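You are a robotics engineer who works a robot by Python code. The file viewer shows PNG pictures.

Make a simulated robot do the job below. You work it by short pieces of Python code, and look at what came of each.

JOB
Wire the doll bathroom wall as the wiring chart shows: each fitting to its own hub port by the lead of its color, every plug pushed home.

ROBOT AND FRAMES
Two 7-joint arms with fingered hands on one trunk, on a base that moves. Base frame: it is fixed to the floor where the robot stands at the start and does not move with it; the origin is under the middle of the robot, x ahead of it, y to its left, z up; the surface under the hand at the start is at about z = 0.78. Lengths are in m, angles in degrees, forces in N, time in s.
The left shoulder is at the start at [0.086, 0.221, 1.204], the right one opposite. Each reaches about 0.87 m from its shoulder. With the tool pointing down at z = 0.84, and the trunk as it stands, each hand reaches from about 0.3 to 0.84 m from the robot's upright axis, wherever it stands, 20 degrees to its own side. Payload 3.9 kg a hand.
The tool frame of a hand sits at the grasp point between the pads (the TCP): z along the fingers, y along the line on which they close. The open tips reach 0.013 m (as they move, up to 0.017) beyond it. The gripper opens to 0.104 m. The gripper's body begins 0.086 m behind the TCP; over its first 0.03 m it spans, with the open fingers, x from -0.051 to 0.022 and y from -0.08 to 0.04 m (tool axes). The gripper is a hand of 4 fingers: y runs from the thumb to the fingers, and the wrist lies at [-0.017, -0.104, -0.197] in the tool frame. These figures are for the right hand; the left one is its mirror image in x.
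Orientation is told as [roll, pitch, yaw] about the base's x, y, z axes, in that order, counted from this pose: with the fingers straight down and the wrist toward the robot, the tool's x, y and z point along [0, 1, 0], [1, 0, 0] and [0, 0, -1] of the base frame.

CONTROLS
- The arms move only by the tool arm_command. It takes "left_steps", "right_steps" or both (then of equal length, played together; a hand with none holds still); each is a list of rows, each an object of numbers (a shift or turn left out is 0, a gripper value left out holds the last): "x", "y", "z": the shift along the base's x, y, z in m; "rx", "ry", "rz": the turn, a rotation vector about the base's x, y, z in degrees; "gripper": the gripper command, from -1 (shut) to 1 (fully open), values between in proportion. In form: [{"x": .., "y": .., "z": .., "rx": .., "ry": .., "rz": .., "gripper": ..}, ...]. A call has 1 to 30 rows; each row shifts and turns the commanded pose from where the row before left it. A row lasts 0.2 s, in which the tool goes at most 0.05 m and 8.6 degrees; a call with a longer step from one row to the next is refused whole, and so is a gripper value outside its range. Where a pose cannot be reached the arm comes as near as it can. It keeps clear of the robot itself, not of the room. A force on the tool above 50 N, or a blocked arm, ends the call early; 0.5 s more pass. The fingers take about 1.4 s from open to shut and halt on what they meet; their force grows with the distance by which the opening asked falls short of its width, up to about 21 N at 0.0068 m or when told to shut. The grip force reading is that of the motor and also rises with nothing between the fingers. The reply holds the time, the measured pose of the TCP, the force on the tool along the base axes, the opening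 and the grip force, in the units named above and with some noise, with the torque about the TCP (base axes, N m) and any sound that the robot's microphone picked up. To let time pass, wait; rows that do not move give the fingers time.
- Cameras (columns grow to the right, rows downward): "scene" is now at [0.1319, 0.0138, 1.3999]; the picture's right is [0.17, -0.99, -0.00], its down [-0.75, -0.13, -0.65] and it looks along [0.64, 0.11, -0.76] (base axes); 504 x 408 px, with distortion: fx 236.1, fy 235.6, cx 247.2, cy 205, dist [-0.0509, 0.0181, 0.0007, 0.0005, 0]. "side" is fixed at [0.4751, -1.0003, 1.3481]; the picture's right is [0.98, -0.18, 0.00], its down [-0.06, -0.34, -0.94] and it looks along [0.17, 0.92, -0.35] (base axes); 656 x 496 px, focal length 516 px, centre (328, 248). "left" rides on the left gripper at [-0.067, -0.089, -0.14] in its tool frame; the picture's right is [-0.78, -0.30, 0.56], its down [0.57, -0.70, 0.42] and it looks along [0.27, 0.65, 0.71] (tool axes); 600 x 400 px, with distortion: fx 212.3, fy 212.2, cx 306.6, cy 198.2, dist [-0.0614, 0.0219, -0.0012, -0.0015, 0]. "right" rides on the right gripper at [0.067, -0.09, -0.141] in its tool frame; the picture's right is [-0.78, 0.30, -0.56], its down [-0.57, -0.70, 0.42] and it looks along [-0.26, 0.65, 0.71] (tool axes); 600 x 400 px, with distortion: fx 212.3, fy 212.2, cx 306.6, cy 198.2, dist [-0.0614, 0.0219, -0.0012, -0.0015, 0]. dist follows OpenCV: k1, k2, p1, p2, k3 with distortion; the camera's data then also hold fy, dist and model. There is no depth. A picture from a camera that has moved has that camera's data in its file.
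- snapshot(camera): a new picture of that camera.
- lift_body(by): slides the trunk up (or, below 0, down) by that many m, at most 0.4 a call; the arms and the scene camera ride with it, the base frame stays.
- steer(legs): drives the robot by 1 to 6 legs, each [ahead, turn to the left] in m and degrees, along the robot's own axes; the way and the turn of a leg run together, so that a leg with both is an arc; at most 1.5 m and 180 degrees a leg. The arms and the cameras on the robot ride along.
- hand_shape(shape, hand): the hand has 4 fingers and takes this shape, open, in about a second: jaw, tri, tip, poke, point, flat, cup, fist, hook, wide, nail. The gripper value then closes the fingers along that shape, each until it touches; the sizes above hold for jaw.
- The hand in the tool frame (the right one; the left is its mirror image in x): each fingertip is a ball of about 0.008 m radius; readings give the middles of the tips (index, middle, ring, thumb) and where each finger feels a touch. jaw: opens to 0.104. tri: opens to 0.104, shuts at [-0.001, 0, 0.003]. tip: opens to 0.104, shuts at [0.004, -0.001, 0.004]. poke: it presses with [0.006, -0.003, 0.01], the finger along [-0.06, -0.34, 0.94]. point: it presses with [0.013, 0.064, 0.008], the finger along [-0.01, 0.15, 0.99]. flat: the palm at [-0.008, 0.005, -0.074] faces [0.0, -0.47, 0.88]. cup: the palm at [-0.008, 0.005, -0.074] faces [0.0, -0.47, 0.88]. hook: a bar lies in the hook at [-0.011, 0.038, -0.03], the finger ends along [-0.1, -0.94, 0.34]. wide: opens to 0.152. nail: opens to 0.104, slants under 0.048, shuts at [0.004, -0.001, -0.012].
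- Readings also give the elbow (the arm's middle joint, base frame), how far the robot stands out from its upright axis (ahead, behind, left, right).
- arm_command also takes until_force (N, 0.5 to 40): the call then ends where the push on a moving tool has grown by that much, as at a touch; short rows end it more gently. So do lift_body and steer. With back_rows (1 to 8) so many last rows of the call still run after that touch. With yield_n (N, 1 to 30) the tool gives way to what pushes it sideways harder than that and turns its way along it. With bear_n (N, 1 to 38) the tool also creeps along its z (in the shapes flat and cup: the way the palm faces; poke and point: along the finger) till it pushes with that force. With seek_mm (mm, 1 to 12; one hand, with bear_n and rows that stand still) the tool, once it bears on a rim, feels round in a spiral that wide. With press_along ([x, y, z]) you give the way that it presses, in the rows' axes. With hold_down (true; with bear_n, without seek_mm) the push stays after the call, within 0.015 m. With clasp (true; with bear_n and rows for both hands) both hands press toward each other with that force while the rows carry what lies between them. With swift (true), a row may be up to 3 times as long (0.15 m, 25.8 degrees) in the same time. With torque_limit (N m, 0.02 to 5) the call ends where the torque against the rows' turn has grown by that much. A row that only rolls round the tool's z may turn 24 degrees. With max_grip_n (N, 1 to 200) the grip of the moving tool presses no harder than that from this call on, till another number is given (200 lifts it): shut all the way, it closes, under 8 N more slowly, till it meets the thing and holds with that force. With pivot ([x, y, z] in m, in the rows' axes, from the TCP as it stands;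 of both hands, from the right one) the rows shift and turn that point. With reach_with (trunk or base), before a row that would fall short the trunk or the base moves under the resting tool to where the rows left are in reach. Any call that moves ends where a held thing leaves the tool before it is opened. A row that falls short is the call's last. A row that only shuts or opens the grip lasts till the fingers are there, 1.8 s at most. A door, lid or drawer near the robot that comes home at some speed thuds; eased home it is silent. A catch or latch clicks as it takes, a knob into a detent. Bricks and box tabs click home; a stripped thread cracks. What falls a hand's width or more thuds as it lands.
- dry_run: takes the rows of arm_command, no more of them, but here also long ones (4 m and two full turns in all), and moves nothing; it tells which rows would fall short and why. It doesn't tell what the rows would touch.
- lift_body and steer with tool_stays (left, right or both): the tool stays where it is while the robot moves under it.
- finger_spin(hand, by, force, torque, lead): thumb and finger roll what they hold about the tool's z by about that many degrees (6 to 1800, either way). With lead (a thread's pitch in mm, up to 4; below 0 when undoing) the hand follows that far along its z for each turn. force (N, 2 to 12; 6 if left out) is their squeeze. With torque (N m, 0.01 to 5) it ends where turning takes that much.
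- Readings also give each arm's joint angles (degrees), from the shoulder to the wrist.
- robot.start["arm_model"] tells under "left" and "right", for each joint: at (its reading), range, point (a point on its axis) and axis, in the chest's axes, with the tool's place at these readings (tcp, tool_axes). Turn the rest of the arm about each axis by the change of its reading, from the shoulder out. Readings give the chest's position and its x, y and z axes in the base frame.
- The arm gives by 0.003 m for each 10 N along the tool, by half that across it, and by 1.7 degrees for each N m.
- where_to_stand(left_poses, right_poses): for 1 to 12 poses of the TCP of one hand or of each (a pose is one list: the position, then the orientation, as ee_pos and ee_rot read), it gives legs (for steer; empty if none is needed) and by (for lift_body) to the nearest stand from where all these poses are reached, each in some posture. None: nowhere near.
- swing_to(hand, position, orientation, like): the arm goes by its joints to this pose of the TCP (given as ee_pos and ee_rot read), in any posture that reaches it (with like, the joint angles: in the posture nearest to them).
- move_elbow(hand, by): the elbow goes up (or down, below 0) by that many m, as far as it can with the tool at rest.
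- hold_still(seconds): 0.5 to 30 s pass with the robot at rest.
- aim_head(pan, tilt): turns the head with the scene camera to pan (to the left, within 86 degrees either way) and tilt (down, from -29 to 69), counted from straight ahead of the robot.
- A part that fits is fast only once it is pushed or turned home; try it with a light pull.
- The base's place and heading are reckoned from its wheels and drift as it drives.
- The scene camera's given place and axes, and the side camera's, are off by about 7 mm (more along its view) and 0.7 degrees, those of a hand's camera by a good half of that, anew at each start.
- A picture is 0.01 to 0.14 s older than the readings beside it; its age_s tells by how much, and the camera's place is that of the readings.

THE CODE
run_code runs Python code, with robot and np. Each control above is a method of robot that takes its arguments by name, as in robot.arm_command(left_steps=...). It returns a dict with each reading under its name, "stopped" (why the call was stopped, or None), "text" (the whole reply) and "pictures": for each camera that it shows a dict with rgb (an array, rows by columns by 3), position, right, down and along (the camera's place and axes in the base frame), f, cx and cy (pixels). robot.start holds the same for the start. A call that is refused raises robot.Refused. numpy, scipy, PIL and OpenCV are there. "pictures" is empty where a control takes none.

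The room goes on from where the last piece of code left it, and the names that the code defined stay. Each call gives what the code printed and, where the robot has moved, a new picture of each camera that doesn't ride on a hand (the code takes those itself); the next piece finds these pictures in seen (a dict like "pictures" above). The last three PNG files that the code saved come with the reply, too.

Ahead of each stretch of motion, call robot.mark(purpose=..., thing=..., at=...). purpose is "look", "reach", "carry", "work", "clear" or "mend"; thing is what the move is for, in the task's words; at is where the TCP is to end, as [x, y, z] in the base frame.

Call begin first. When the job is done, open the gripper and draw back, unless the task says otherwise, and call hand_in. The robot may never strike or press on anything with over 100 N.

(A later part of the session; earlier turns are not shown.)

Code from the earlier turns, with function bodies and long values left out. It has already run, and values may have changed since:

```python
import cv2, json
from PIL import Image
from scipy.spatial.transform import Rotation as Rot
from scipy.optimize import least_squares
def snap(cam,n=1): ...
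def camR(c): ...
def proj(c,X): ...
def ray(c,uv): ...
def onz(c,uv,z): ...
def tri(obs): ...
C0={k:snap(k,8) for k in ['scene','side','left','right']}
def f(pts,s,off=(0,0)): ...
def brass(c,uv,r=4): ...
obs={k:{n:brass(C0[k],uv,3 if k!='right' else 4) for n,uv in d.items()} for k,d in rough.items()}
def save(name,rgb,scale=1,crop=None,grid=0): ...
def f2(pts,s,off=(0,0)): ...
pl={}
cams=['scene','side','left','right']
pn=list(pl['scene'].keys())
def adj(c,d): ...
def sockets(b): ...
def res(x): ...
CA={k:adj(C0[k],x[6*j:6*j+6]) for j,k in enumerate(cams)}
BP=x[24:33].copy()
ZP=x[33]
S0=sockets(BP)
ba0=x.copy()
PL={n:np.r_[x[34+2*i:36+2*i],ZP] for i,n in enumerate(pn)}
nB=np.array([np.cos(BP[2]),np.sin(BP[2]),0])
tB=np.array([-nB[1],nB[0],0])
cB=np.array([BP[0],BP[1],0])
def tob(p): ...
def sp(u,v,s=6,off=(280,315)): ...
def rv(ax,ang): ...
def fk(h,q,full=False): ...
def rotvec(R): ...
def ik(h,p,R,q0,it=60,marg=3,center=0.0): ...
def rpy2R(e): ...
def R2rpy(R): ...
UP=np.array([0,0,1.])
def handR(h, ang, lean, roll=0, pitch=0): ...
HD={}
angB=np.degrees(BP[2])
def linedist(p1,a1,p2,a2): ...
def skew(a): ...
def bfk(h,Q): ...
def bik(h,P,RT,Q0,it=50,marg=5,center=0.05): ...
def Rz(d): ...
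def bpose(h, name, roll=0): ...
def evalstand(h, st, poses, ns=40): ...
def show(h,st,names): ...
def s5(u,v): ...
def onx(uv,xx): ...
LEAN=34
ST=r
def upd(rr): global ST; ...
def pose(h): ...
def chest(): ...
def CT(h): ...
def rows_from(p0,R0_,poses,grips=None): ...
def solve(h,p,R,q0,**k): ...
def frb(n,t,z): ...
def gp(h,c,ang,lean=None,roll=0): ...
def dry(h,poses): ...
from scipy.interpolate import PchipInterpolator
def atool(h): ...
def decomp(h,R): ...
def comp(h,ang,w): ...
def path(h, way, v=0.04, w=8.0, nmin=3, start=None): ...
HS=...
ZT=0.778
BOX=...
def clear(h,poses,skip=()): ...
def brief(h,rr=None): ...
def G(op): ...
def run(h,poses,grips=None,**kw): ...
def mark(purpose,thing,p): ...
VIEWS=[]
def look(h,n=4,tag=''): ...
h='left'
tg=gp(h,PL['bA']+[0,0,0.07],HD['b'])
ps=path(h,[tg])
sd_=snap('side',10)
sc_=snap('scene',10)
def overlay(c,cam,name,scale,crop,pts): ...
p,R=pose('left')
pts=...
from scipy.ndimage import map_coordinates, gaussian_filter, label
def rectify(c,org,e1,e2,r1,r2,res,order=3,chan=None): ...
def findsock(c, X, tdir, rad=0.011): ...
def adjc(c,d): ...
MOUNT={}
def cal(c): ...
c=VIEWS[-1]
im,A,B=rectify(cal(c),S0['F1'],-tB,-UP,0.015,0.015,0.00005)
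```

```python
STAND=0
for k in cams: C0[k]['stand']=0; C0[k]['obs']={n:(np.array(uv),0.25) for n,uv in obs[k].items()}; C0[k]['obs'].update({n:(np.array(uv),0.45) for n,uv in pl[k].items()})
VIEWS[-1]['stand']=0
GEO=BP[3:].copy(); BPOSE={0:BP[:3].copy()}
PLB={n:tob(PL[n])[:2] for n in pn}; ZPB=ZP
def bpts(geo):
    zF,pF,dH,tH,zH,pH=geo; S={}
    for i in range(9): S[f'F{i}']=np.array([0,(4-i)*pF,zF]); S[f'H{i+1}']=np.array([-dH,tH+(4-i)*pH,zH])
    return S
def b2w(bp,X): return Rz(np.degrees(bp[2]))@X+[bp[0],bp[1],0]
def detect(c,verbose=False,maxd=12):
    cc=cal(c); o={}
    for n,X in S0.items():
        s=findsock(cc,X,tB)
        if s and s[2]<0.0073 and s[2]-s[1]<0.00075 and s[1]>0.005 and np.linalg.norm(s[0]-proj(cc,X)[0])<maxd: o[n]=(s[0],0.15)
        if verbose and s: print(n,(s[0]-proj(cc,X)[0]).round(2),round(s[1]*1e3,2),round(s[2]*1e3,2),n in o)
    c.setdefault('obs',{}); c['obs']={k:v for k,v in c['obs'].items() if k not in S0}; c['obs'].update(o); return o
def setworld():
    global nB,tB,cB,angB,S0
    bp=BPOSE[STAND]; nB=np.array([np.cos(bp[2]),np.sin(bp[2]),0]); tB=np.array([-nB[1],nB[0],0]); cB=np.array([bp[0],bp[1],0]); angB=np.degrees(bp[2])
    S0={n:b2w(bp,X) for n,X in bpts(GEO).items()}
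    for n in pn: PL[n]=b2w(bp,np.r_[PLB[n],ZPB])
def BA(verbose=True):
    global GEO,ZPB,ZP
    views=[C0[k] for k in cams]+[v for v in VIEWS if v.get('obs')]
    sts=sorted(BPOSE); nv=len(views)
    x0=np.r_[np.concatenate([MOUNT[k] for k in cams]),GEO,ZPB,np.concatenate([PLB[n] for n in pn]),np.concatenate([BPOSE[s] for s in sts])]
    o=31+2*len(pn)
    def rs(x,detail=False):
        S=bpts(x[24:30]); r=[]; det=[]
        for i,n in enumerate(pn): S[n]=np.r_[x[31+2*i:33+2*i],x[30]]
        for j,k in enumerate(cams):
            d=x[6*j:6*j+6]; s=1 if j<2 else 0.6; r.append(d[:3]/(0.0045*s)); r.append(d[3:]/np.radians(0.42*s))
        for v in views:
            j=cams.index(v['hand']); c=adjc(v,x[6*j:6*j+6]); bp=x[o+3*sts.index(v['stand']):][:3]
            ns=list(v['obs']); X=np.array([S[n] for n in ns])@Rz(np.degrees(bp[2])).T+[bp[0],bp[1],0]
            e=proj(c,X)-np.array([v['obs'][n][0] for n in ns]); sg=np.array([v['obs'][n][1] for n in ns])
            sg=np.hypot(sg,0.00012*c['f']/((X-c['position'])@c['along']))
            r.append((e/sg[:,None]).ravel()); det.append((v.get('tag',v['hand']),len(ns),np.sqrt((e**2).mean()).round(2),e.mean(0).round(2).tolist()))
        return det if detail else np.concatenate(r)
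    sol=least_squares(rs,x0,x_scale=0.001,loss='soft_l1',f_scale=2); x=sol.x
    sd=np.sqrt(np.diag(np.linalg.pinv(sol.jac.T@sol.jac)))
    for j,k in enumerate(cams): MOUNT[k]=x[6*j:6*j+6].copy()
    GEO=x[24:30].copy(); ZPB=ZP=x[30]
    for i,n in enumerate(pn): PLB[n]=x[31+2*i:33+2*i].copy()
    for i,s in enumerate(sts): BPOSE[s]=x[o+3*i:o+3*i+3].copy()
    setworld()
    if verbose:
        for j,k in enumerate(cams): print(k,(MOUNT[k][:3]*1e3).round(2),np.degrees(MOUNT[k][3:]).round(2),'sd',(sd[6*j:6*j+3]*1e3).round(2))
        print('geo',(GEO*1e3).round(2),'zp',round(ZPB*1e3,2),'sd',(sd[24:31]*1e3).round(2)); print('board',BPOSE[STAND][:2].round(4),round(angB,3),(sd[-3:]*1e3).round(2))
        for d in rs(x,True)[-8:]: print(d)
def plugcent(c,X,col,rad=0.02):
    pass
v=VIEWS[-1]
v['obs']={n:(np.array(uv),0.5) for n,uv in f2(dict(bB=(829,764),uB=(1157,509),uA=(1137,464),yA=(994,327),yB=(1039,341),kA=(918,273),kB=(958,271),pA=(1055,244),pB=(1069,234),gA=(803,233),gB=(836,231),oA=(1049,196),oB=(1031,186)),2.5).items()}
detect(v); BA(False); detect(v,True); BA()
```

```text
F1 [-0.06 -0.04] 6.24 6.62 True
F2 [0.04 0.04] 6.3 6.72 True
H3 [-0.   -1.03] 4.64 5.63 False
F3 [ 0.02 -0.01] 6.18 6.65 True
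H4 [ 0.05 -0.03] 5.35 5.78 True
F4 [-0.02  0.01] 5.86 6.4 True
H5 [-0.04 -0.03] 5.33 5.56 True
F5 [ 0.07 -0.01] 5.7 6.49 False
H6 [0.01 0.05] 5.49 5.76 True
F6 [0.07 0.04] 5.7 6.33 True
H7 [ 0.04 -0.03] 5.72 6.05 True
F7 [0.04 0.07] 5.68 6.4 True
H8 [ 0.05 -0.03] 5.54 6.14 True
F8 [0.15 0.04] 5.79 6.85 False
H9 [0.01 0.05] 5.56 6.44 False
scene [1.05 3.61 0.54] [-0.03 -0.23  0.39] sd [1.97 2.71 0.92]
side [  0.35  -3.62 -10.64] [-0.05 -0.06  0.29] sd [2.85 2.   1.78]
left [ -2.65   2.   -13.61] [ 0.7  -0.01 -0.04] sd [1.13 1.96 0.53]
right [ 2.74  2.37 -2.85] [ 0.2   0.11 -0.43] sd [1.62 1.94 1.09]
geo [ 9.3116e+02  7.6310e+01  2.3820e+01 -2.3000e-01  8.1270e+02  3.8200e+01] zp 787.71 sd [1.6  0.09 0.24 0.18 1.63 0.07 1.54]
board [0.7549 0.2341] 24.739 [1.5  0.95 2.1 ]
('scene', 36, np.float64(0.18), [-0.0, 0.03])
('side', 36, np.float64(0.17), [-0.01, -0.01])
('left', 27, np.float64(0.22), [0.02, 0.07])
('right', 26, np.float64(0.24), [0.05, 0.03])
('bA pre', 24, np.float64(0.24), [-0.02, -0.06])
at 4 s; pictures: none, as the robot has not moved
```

```python
TIPS={'left':(np.array([-0.0083,0.0143,0.0046]),np.array([0.0013,-0.0148,0.0033])),'right':(np.array([0.0083,0.0143,0.0046]),np.array([-0.0010,-0.0148,0.0033]))}
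def PF(h):
    i,t=TIPS[h]; y=(i-t)/np.linalg.norm(i-t); x=np.cross(y,UP); x/=np.linalg.norm(x); return np.array([x,y,np.cross(x,y)]).T
def CT(h): return (TIPS[h][0]+TIPS[h][1])/2
def handR(h,ang,lean,roll=0,pitch=0):
    s=1 if h=='right' else -1
    a=np.array([np.cos(np.radians(ang)),np.sin(np.radians(ang)),0]); th=np.radians(lean+pitch)
    x=s*(np.cos(th)*a+np.sin(th)*UP); z=np.sin(th)*a-np.cos(th)*UP; y=np.cross(z,x)
    return rv(a,np.radians(s*roll))@np.array([x,y,z]).T@PF(h).T
def atool(h): 
    th=np.radians(LEAN); return PF(h)@np.array([(1 if h=='right' else -1)*np.cos(th),0,np.sin(th)])
HS=[('idx',(0.008,0.018,0.0045),.008),('thb',(-0.001,-0.018,0.003),.008),('iPIP',(0.01,0.035,-0.03),.011),('rPIP',(-0.036,0.033,-0.033),.009),('rDIP',(-0.033,0.005,-0.034),.009),('mDIP',(-0.011,0.008,-0.028),.009),('mPIP',(-0.011,0.034,-0.033),.009),
    ('iMCP',(0.012,0.032,-0.08),.013),('iprox',(0.011,0.034,-0.055),.011),('rMCP',(-0.037,0.032,-0.08),.014),('tMCP',(0,-0.033,-0.05),.014),('tbase',(-0.003,-0.03,-0.1),.022),('palm',(0.008,0.0,-0.09),.015),('flange',(-0.017,-0.06,-0.14),.038),('wrist',(-0.017,-0.104,-0.197),.06),
    ('cam',(0.0686,-0.094,-0.145),.014),('cam2',(0.072,-0.103,-0.155),.014)]
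def setbox():
    global BOX
    dz=ZT-0.778
    BOX=[('table',(-0.45,-1.7,0.74),(0.17,0.42,ZT)),('board',(0,-0.35,0.7),(0.02,0.35,1.065+dz)),('hub',(-0.024,-0.186,0.7),(0,0.186,0.845+dz)),('wall',(0.165,-2,0),(0.3,2,2))]
    for i,(pr_,z0,z1) in enumerate([(0.018,1.0,1.03),(0.044,1.003,1.037),(0.008,0.995,1.04),(0.043,1.002,1.032),(0.022,0.99,1.055),(0.022,1.0,1.035),(0.018,0.99,1.045),(0.018,1.0,1.035),(0.032,1.003,1.045)]):
        t=(4-i)*0.0762; BOX.append((f'fit{i}',(-pr_,t-0.02,z0+dz),(0,t+0.02,z1+dz)))
ZT=0.781; setbox()
def pix(u,v,s=2.5,off=(0,0)): return np.array([u/s+off[0]-.5,v/s+off[1]-.5])
cc=cal(VIEWS[-1])
tipA=onz(cc,pix(853,665),ZP); faceA=onz(cc,pix(828,672),ZP); cabA=onz(cc,pix(640,727),ZP-0.003); tipB=onz(cc,pix(886,747),ZP); faceB=onz(cc,pix(858,755),ZP); backB=onz(cc,pix(801,773),ZP)
def hd(a,b): d=b-a; return np.degrees(np.arctan2(d[1],d[0]))
print(tipA,faceA,hd(cabA,tipA),hd(backB,tipB),np.linalg.norm(tipB-faceB),np.linalg.norm(backB-faceB),PL['bA'])
hb=hd(backB,tipB); av=lambda d: np.array([np.cos(np.radians(d)),np.sin(np.radians(d)),0])
tg=gp(h,tipA-av(hb)*0.027+UP*0.025,hb); ps=path(h,[tg],v=0.025,w=7); print(len(ps),clear(h,ps))
mark('reach','blue lead, first plug',tg[0]-UP*0.025)
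run(h,ps,[G(0.023)]+[None]*(len(ps)-1))
print(ST['left_fingertips'],pose(h)[0]-tg[0],np.degrees(rotvec(pose(h)[1]@tg[1].T)))
c=look(h,tag='bA pre2'); c['stand']=STAND; save('a.png',c['rgb'],2.5,grid=50)
detect(c,True)
save('b.png',c['rgb']*1.3,8,(260,190,400,330),10)
```

```text
[0.44224869 0.32267796 0.78771402] [0.44857627 0.33296871 0.78771402] -121.26920129508612 -121.69052720634456 0.0122461363545854 0.024489792585750993 [0.45567695 0.34356335 0.78771402]
4 {'table': (0.023, 'idx')}
t 5.8 stop None | pinch(b) [-0.2237  0.228   0.813 ] F(b) [-0.6 -0.7  0.1] open 0.0231 grip 0.1 q [-6, 38, 12, 103, 75, -79, -4]
    > left joints allow a turn about the tool's z of: [100.0, -180.0]
[[-0.0084, 0.0181, 0.0042], [0.0107, -0.0029, -0.0466], [0.0304, -0.0073, -0.0536], [-0.0001, -0.0206, 0.0025]] [-9.01216167e-05  1.94852937e-03  2.46852983e-04] [-0.229704   -0.09634175 -0.04756395]
H1 [-0.66  0.79] 6.12 6.23 True
F1 [-1.06  0.89] 6.24 6.61 True
H2 [-0.4  0.7] 6.04 6.22 True
F2 [-0.6   0.91] 6.27 6.58 True
H3 [-0.35  0.71] 5.91 6.08 True
H4 [-0.38  0.69] 5.78 6.1 True
H5 [-0.25  0.7 ] 5.6 5.95 True
H6 [-0.24  0.67] 5.45 5.83 True
H7 [-0.18  0.69] 5.41 5.94 True
H8 [-0.15  0.6 ] 5.62 5.96 True
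H9 [-0.12  0.7 ] 5.54 5.86 True
at 6 s; pictures: scene, side, a.png, b.png
```

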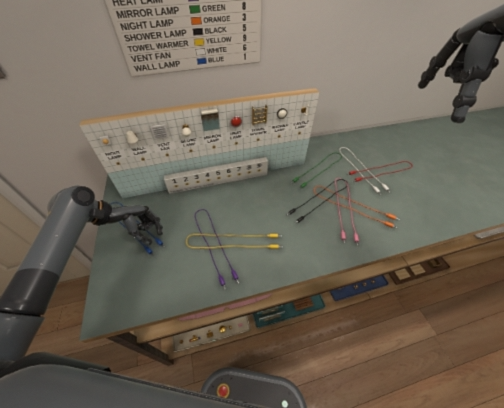

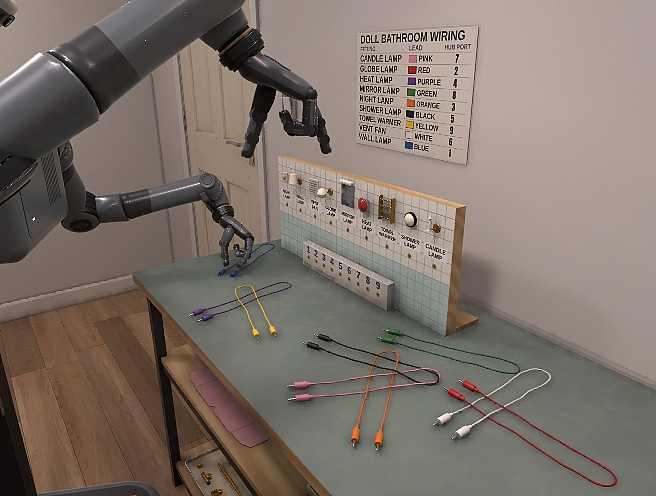

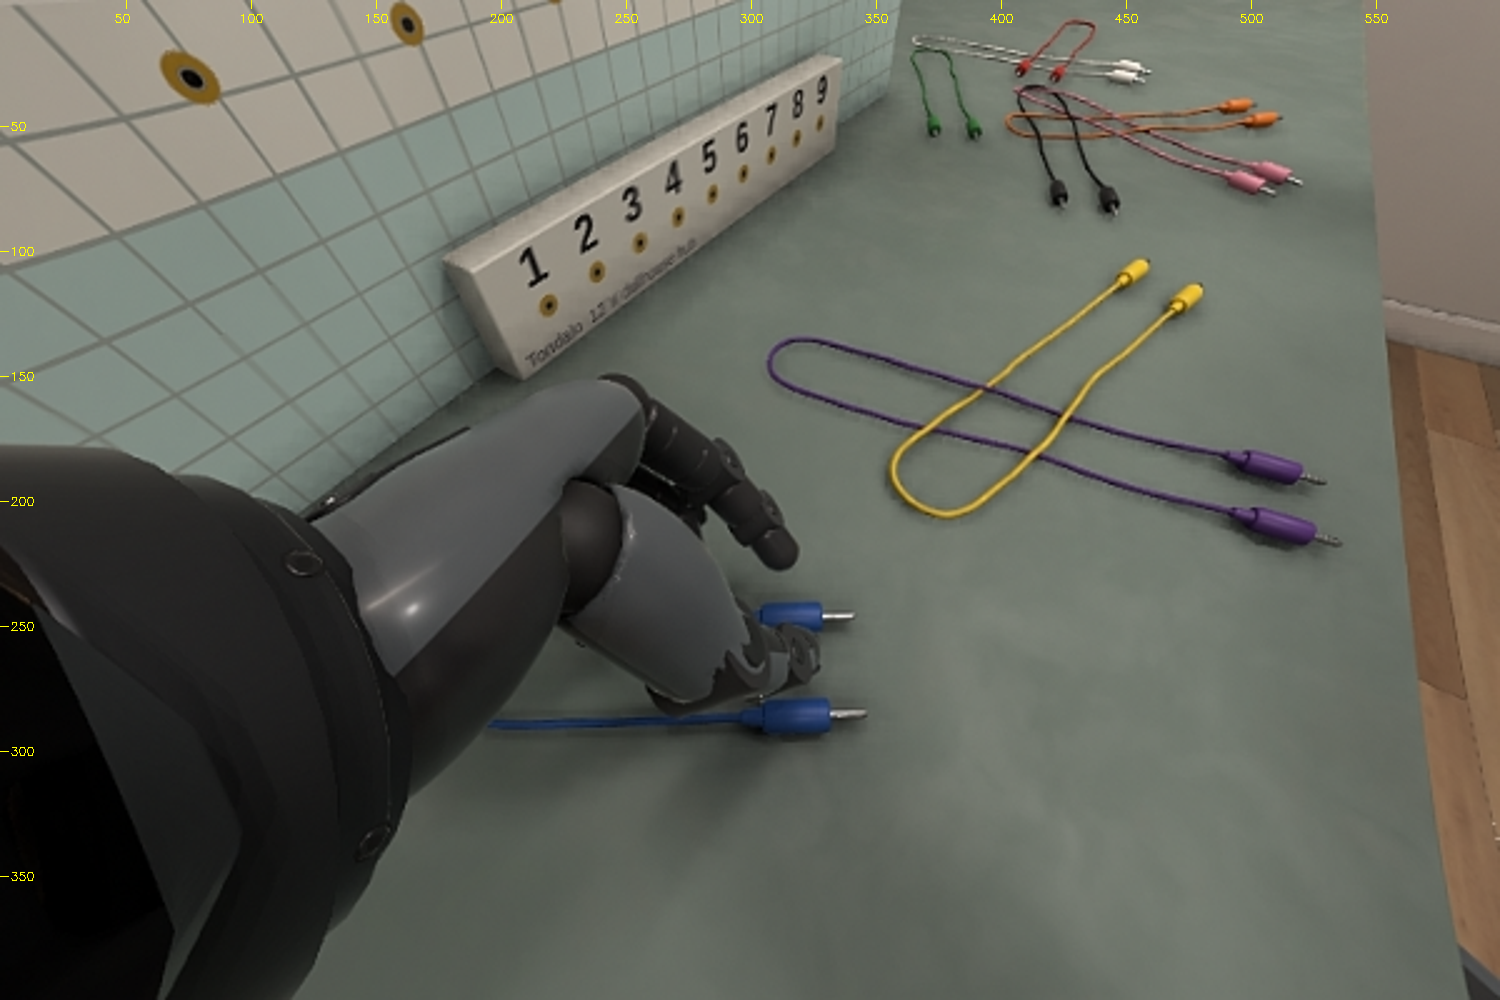

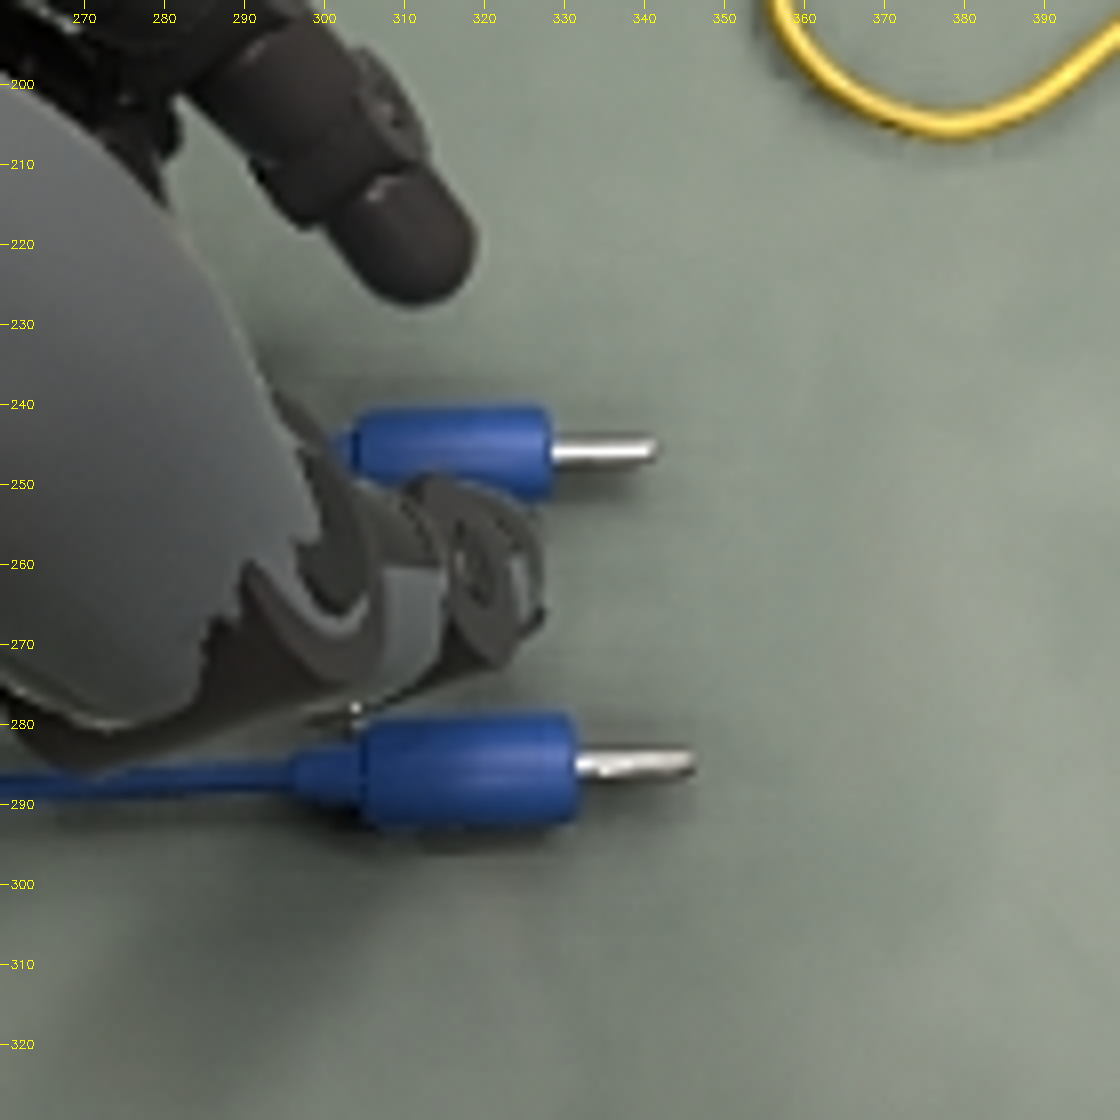

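```python
c['obs'].update({n:(np.array(uv),0.5) for n,uv in f2(dict(uB=(1282,526),uA=(1271,467),yA=(1134,273),yB=(1187,298),kA=(1058,193),kB=(1108,200),pA=(1246,182),pB=(1270,173),gA=(933,125),gB=(974,127),oA=(1262,120),oB=(1237,106)),2.5).items()})
c['obs']['bB']=(np.array([317.8,285.5]),0.3); c['obs']['bA']=(np.array([316.0,246.4]),0.3)
BA()
def cam_in_tool(c):
    p,R=c['tool']; return R.T@(c['position']-p),R.T@camR(c)
C0['left']['tool']=(np.array(robot.start['left_ee_pos']),rpy2R(robot.start['left_ee_rot']))
C0['right']['tool']=(np.array(robot.start['right_ee_pos']),rpy2R(robot.start['right_ee_rot']))
for v in [C0['left']]+VIEWS: print(cam_in_tool(v)[0].round(4),cam_in_tool(v)[1][:,2].round(4))
for i in range(3):
    s=robot.snapshot(camera='left'); print(s['text'],s['taken'],s['pictures']['left']['position'])
cc=cal(c); p,R=pose(h)
for t in ST['left_fingertips']: print(proj(cc,p+R@np.array(t)))
```

```text
scene [ 0.54  7.45 -1.15] [-0.18 -0.21  0.42] sd [1.87 2.4  0.9 ]
side [ -4.64  -0.66 -12.56] [-0.08 -0.03  0.34] sd [2.64 1.61 1.56]
left [ -0.23   5.79 -13.29] [ 0.65  0.16 -0.06] sd [0.58 0.79 0.45]
right [ 0.8   6.01 -3.76] [ 0.07  0.09 -0.48] sd [1.21 1.94 1.06]
geo [ 9.2763e+02  7.6380e+01  2.4110e+01 -2.6000e-01  8.0893e+02  3.8280e+01] zp 784.2 sd [0.85 0.08 0.2  0.16 0.83 0.05 0.72]
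board [0.7508 0.2338] 24.663 [0.68 0.74 1.85]
('scene', 36, np.float64(0.18), [-0.01, 0.03])
('side', 36, np.float64(0.2), [-0.02, -0.02])
('left', 27, np.float64(0.27), [-0.02, 0.12])
('right', 26, np.float64(0.26), [0.04, 0.05])
('bA pre', 24, np.float64(0.29), [0.01, 0.09])
('bA pre2', 25, np.float64(0.3), [-0.09, -0.16])
[-0.0638 -0.0877 -0.1397] [0.2638 0.6483 0.7142]
[-0.0664 -0.091  -0.14  ] [0.2646 0.6491 0.7132]
[-0.0662 -0.0908 -0.1392] [0.2664 0.6488 0.7128]
taken  [0.3974 0.391  0.9781]
taken  [0.3974 0.391  0.9781]
taken  [0.3974 0.391  0.9781]
[[309.51936854 212.97188527]]
[[260.51428372 222.03990628]]
[[235.41380237 237.89840658]]
[[314.80921547 251.80296143]]
at 6 s; pictures: none, as the robot has not moved
```

```python
print(cam_in_tool(C0['right']))
import copy
NOM={'left':(np.array([-0.067,-0.089,-0.14]),cam_in_tool(VIEWS[0])[1]),'right':(np.array([0.067,-0.09,-0.141]),cam_in_tool(C0['right'])[1])}
def fromtool(v):
    p,R=v['tool']; o,Rc=NOM[v['hand']]; Rw=R@Rc
    v['position']=p+R@o; v['right'],v['down'],v['along']=Rw[:,0],Rw[:,1],Rw[:,2]
def fromgiven(v):
    for k in ('position','right','down','along'): v[k]=v['given'][k]
for v in [C0['left'],C0['right']]+VIEWS: v['given']={k:np.array(v[k]) for k in ('position','right','down','along')}
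for v in [C0['left'],C0['right']]+VIEWS: fromtool(v)
BA()
cc=cal(c)
for t in ST['left_fingertips']: print(proj(cc,p+R@np.array(t)))
o,Rc=chest()
for hh in ('left','right'):
    pp,RR=fk(hh,ST[hh+'_joint angles']); print(hh,(Rc@pp+o-pose(hh)[0]).round(4),np.degrees(rotvec(Rc@RR@pose(hh)[1].T)).round(2))
    pp,RR=fk(hh,robot.start[hh+'_joint angles']); print(hh,(pp+robot.start['chest position']-robot.start[hh+'_ee_pos']).round(4))
for v in [C0['left'],C0['right']]+VIEWS: print((v['given']['position']-v['position']).round(4))
```

```text
(array([ 0.06764773, -0.0896    , -0.14188215]), array([[-0.77600377, -0.57228354, -0.26515977],
       [ 0.29580215, -0.7015133 ,  0.64836731],
       [-0.55706305,  0.42470065,  0.71365967]]))
scene [2.08 9.29 3.27] [-0.03 -0.21  0.52] sd [1.88 2.42 0.9 ]
side [-6.5   2.3  -7.29] [0.01 0.07 0.27] sd [2.77 1.6  1.54]
left [  2.12   6.33 -10.9 ] [ 0.74 -0.05  0.14] sd [0.58 0.79 0.45]
right [-0.35  6.8  -1.27] [ 0.11  0.07 -0.34] sd [1.2  1.95 1.05]
geo [ 9.2756e+02  7.5980e+01  2.3470e+01 -1.0000e-01  8.0955e+02  3.8070e+01] zp 783.96 sd [0.85 0.09 0.2  0.16 0.83 0.05 0.72]
board [0.7502 0.231 ] 24.588 [0.69 0.76 1.92]
('scene', 36, np.float64(0.18), [-0.02, 0.03])
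('side', 36, np.float64(0.19), [-0.01, 0.0])
('left', 27, np.float64(0.26), [-0.02, 0.09])
('right', 26, np.float64(0.25), [0.04, 0.04])
('bA pre', 24, np.float64(0.3), [0.01, -0.02])
('bA pre2', 25, np.float64(0.29), [-0.03, -0.07])
[[307.97052065 215.33795457]]
[[257.54275774 225.19448006]]
[[232.01369203 241.4125743 ]]
[[313.17024914 255.03869235]]
left [-0.0015 -0.0007 -0.0001] [-0.01 -0.07 -0.03]
left [-0.0006  0.0028 -0.0001]
right [-0.001   0.0006  0.0005] [-0.08 -0.02  0.02]
right [-0.0009  0.0004  0.0004]
[ 0.0013  0.0032 -0.0003]
[0.0004 0.0006 0.0009]
[-0.0015  0.0014 -0.0004]
[-0.0018  0.0007 -0.0009]
at 6 s; pictures: none, as the robot has not moved
```

```python
def look(h,n=4,tag=''):
    c=snap(h,n); c['tool']=pose(h); c['tag']=tag; c['hand']=h; c['tips']=np.array(ST[h+'_fingertips']); c['base']=list(ST['robot x, y, heading']); c['stand']=STAND
    c['given']={k:np.array(c[k]) for k in ('position','right','down','along')}; fromtool(c); VIEWS.append(c); return c
cc=cal(c)
tipA=onz(cc,(341.3,245.5),ZP); faceA=onz(cc,(328.2,245.8),ZP); backA=onz(cc,(304,246.2),ZP)
hb=hd(backA,tipA); print(tipA,hb,np.linalg.norm(tipA-faceA),np.linalg.norm(backA-faceA))
tgt=faceA-av(hb)*0.014; tg=gp(h,tgt+UP*0.0015,hb)
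# where would the plug appear at that pose?
v2=dict(c); v2['tool']=tg; fromtool(v2); print(proj(cal(v2),[tipA,faceA,tgt,backA]).round(1), proj(cal(v2),[tg[0]+tg[1]@np.array(t) for t in ST['left_fingertips']]).round(1))
print('shift',(tg[0]-pose(h)[0]).round(4),np.degrees(rotvec(tg[1]@pose(h)[1].T)).round(2))
```

```text
[0.43976759 0.32014544 0.78395609] -121.70000726054765 0.013193709612315817 0.02423821183183571
[[340.1 233.8]
 [325.4 234.2]
 [309.8 234.4]
 [298.3 234.6]] [[308.  215.3]
 [257.5 225.2]
 [232.  241.4]
 [313.2 255. ]]
shift [-0.0023 -0.0043 -0.0275] [0.23 0.1  0.04]
at 6 s; pictures: none, as the robot has not moved
```

```python
tgt=faceA-av(hb)*0.015+av(hb+90)*0.001
t1=gp(h,tgt+UP*0.012,hb); t2=gp(h,tgt-UP*0.003,hb)
mark('reach','blue lead, first plug',t2[0]+UP*0.0045)
ps=[t1]+[(t1[0]+(t2[0]-t1[0])*s,t1[1]) for s in np.linspace(0,1,7)[1:]]
run(h,ps,until_force=2.0)
print(ST['text'])
c=look(h,tag='bA down'); save('b.png',c['rgb']*1.3,8,(260,190,400,330),10)
save('a.png',snap('side',6)['rgb']*1.4,11,(195,215,275,290),10)
```

```text
t 7.9 stop stopped in row 6 (left hand): the force on the tool changed by as much as was asked; the commanded pose now lies on the row's line, as far along as the tool got | pinch(b) [-0.2232  0.224   0.7899] F(b) [0.4 0.1 1.4] open 0.0232 grip 0.0 q [-6, 37, 10, 101, 73, -77, -6]
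    > left_touch: [[-0.0038, 0.0198, 0.0125], -, -, -]
    > left joints allow a turn about the tool's z of: [90.0, -180.0]
    > stopped in row 6 (left hand): the force on the tool changed by as much as was asked; the commanded pose now lies on the row's line, as far along as the tool got
t: 7.9
left_ee_pos: [0.4558, 0.3466, 0.7913]
left_ee_rot: [-33.0, 8.2, -15.4]
left_ft_force: [0.3, 0.3, 1.4]
left_wrist_torque: [-0.06, -0.01, 0.0]
left_opening: 0.0232
left_grip_force: 0.0
left_shape: tip
left_fingertips: [[-0.0084, 0.0181, 0.0042], [0.0107, -0.0029, -0.0466], [0.0304, -0.0073, -0.0536], [-0.0001, -0.0206, 0.0025]]
left_touch: [[-0.0038, 0.0198, 0.0125], -, -, -]
left_joint angles: [-6.1, 36.7, 9.7, 101.2, 73.3, -77.2, -5.9]
left_elbow: [0.0677, 0.4021, 0.9651]
right_ee_pos: [0.557, -0.2395, 1.2214]
right_ee_rot: [0.1, 0.0, 0.0]
right_ft_force: [-0.1, 0.3, 0.0]
right_wrist_torque: [0.03, 0.03, 0.0]
right_opening: 0.0981
right_grip_force: 0.1
right_shape: nail
right_fingertips: [[0.0123, 0.0579, 0.0027], [-0.0108, -0.0034, -0.0464], [-0.0302, -0.0076, -0.0541], [-0.0007, -0.06, 0.0012]]
right_joint angles: [71.4, 81.3, -34.5, 97.9, -98.4, 89.1, -147.4]
right_elbow: [0.233, -0.4663, 1.264]
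left joints allow a turn about the tool's z of: [90.0, -180.0]
trunk travel left (down, up): [-0.65, 0.29]
robot x, y, heading: [0.0006, 0.0013, 0.0]
stands out: [0.624, 0.235, 0.537, 0.538]
chest position: [-0.0007, 0.0005, 1.1965]
chest axes: [[1.0, 0.0, 0.0], [0.0, 1.0, 0.0], [0.0, 0.0, 1.0]]
head pan, tilt: [9.7, 49.5]
stopped in row 6 (left hand): the force on the tool changed by as much as was asked; the commanded pose now lies on the row's line, as far along as the tool got
at 8 s; pictures: scene, side, b.png, a.png
```

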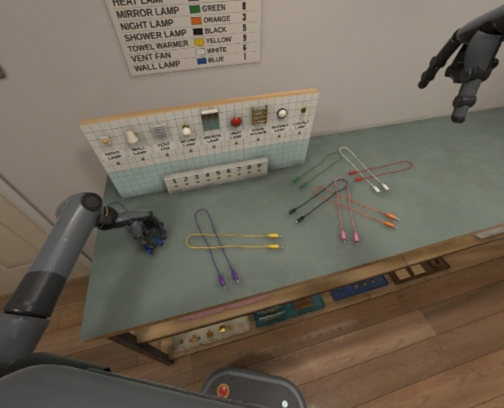

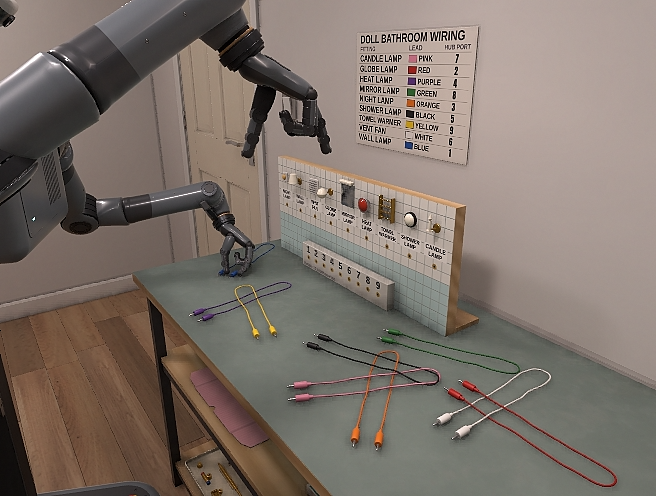

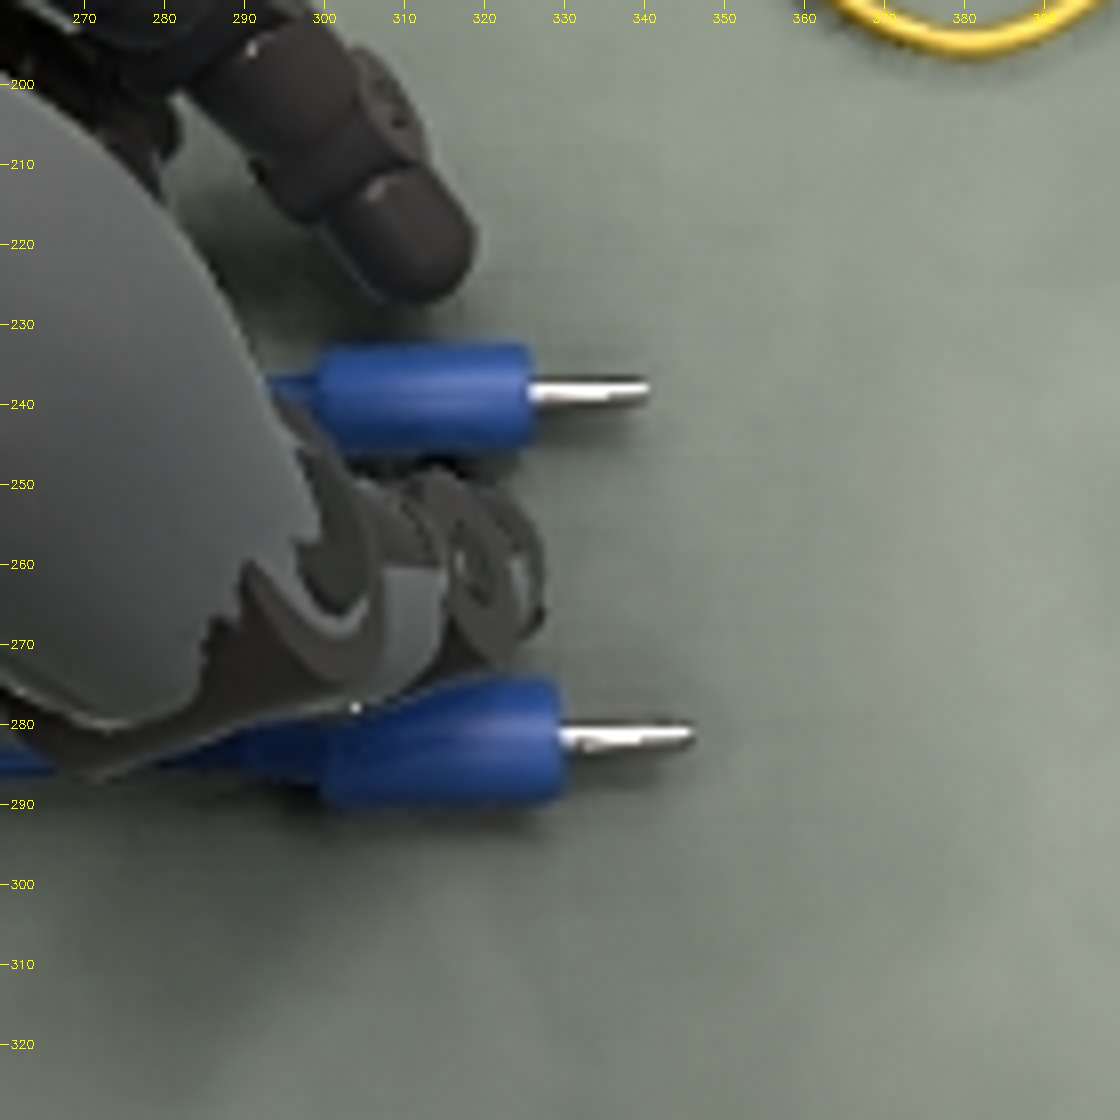

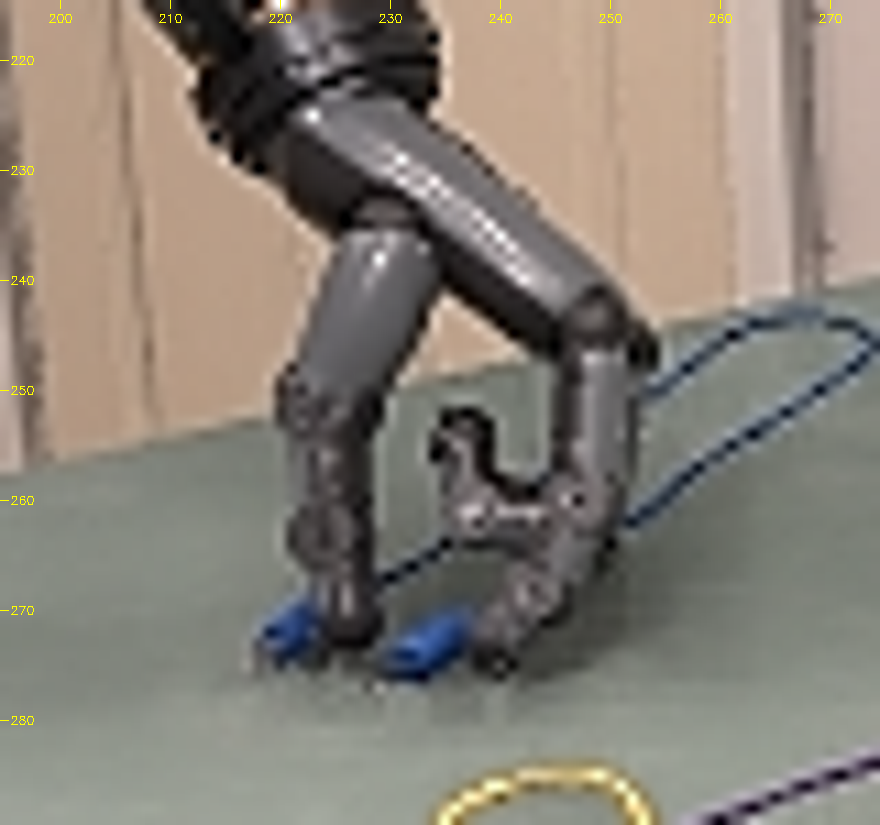

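```python
p,R=pose(h); tp=p+R@np.array([-0.0038,0.0198,0.0125]); print('table z',tp[2])
ZT=0.780; setbox()
a=av(hb); piv=p+R@np.array(ST['left_fingertips'][0]); Rr=rv(a,np.radians(2.0))
t1=(piv+Rr@(p-piv),Rr@R); print([(t1[0]+t1[1]@np.array(t))[2].round(4) for t in ST['left_fingertips']])
mark('reach','blue lead, first plug',t1[0])
run(h,[t1,t1],[-1,-1],max_grip_n=12)
print(ST['left_fingertips'])
c=look(h,tag='bA shut'); save('b.png',c['rgb']*1.3,8,(260,190,400,330),10)
```

```text
table z 0.7801482136220752
[np.float64(0.7898), np.float64(0.8236), np.float64(0.8191), np.float64(0.7908)]
t 8.8 stop None | pinch(b) [-0.2225  0.2243  0.7893] F(b) [-0.4  0.3  2.9] open 0.0059 grip 0.1 q [-7, 36, 11, 101, 74, -76, -8]
    > left_touch: [[-0.0041, 0.0044, 0.0071], -, -, [0.0051, -0.013, 0.0119]]
    > left joints allow a turn about the tool's z of: [90.0, -180.0]
[[-0.0085, 0.0106, 0.0044], [0.0107, -0.0029, -0.0466], [0.0304, -0.0073, -0.0536], [-0.0009, -0.0131, 0.0043]]
at 9 s; pictures: scene, side, b.png
```

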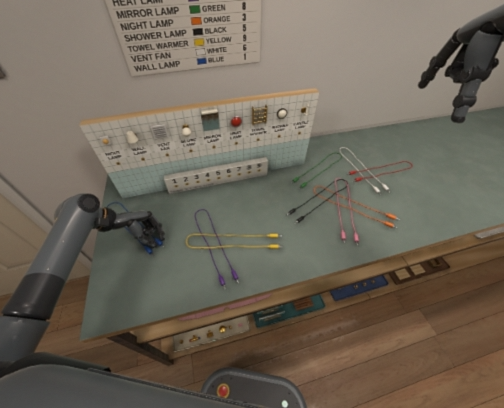

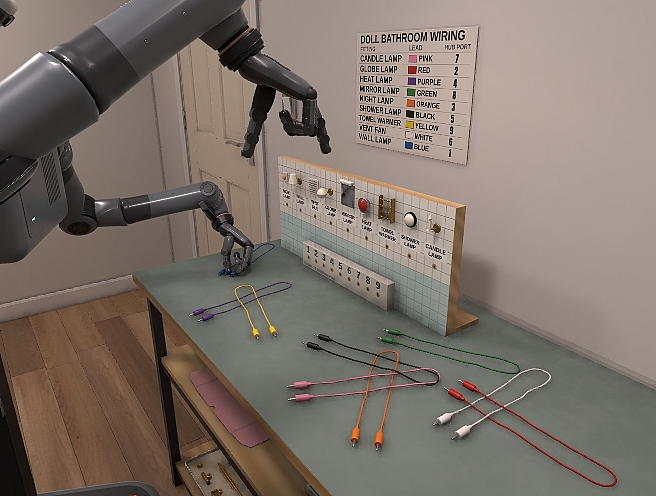

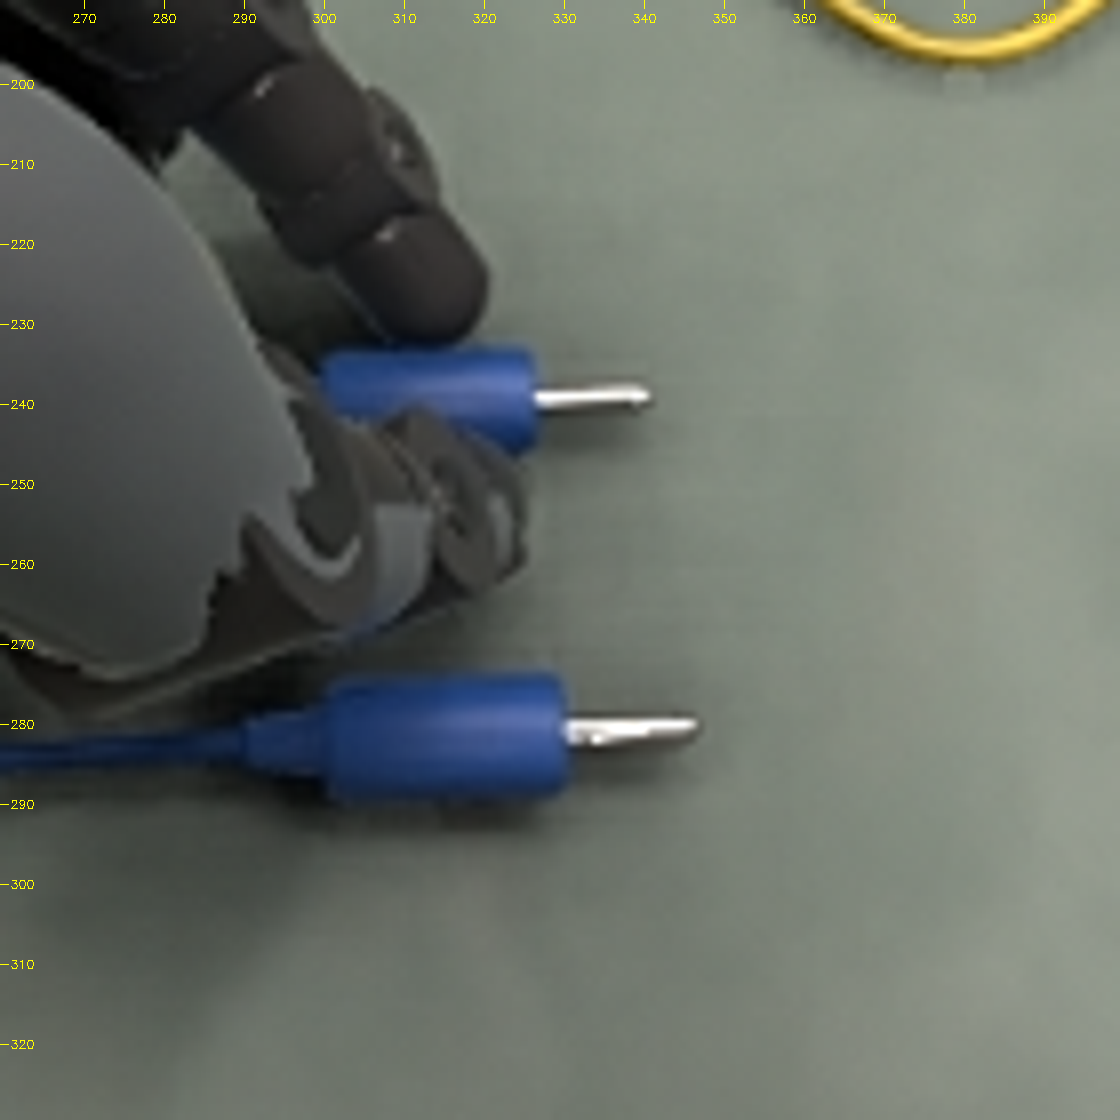

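```python
upd(robot.arm_command(left_steps=[dict(gripper=-1)],max_grip_n=12)); brief(h); print(ST['left_fingertips'])
c=look(h,tag='bA shut2'); save('b.png',c['rgb']*1.3,8,(260,190,400,300),10)
```

```text
t 9.5 stop None | pinch(b) [-0.2217  0.2237  0.791 ] F(b) [0.2 0.6 3.5] open 0.0001 grip 5.4 q [-7, 36, 11, 101, 74, -76, -8]
    > left_mean force: [-0.71, 0.29, 3.4]
    > left_touch: [[-0.005, 0.0045, 0.006], -, -, [-0.0002, -0.0045, 0.0052]]
    > right_mean force: [0.14, 0.2, -0.17]
    > left joints allow a turn about the tool's z of: [90.0, -180.0]
[[-0.0073, 0.0082, 0.0053], [0.011, -0.0033, -0.0488], [0.0297, -0.0067, -0.0577], [-0.0001, -0.0097, 0.0035]]
at 9 s; pictures: scene, side, b.png
```

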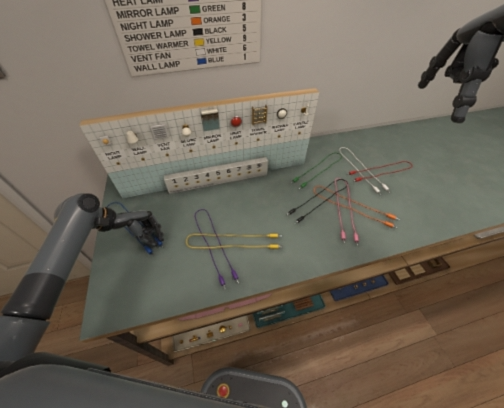

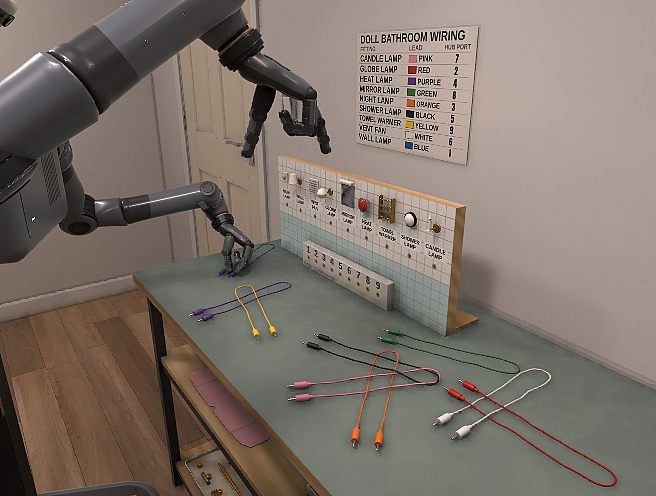

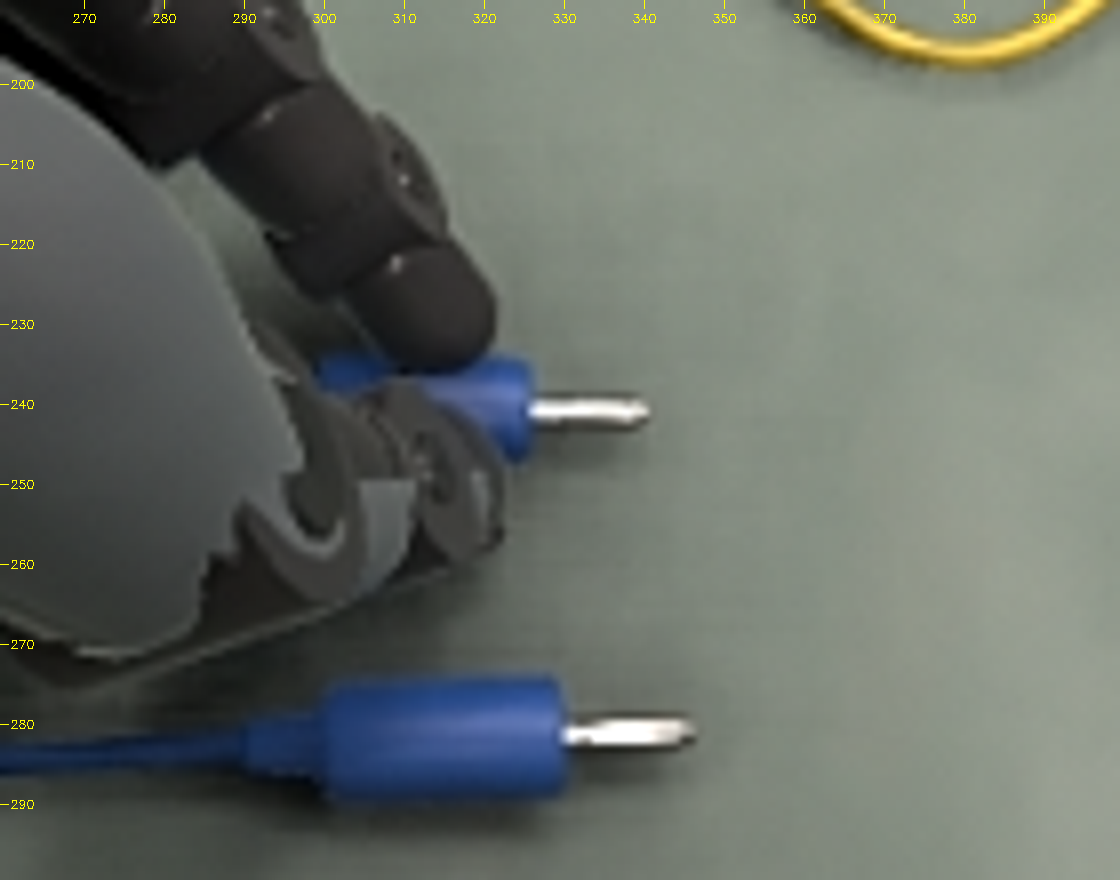

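```python
save('a.png',snap('side',10)['rgb']*1.5,16,(210,245,260,285),10)
p,R=pose(h)
mark('carry','blue lead, first plug',p+UP*0.02)
run(h,[(p+UP*d,R) for d in (0.005,0.012,0.02)])
print(ST['left_fingertips'])
c=look(h,tag='bA lift'); save('b.png',c['rgb']*1.3,8,(260,190,400,300),10)
save('c.png',snap('side',10)['rgb']*1.5,16,(210,245,260,285),10)
```

```text
t 10.6 stop None | pinch(b) [-0.2218  0.2248  0.8097] F(b) [-0.2  0.2 -0.5] open 0.0001 grip 9.8 q [-7, 37, 12, 104, 75, -78, -5]
    > left joints allow a turn about the tool's z of: [100.0, -180.0]
[[-0.0072, 0.0032, 0.0032], [0.0109, -0.0029, -0.0514], [0.0297, -0.0059, -0.0604], [-0.0003, -0.0035, 0.0017]]
at 11 s; pictures: scene, side, a.png, b.png, c.png
```

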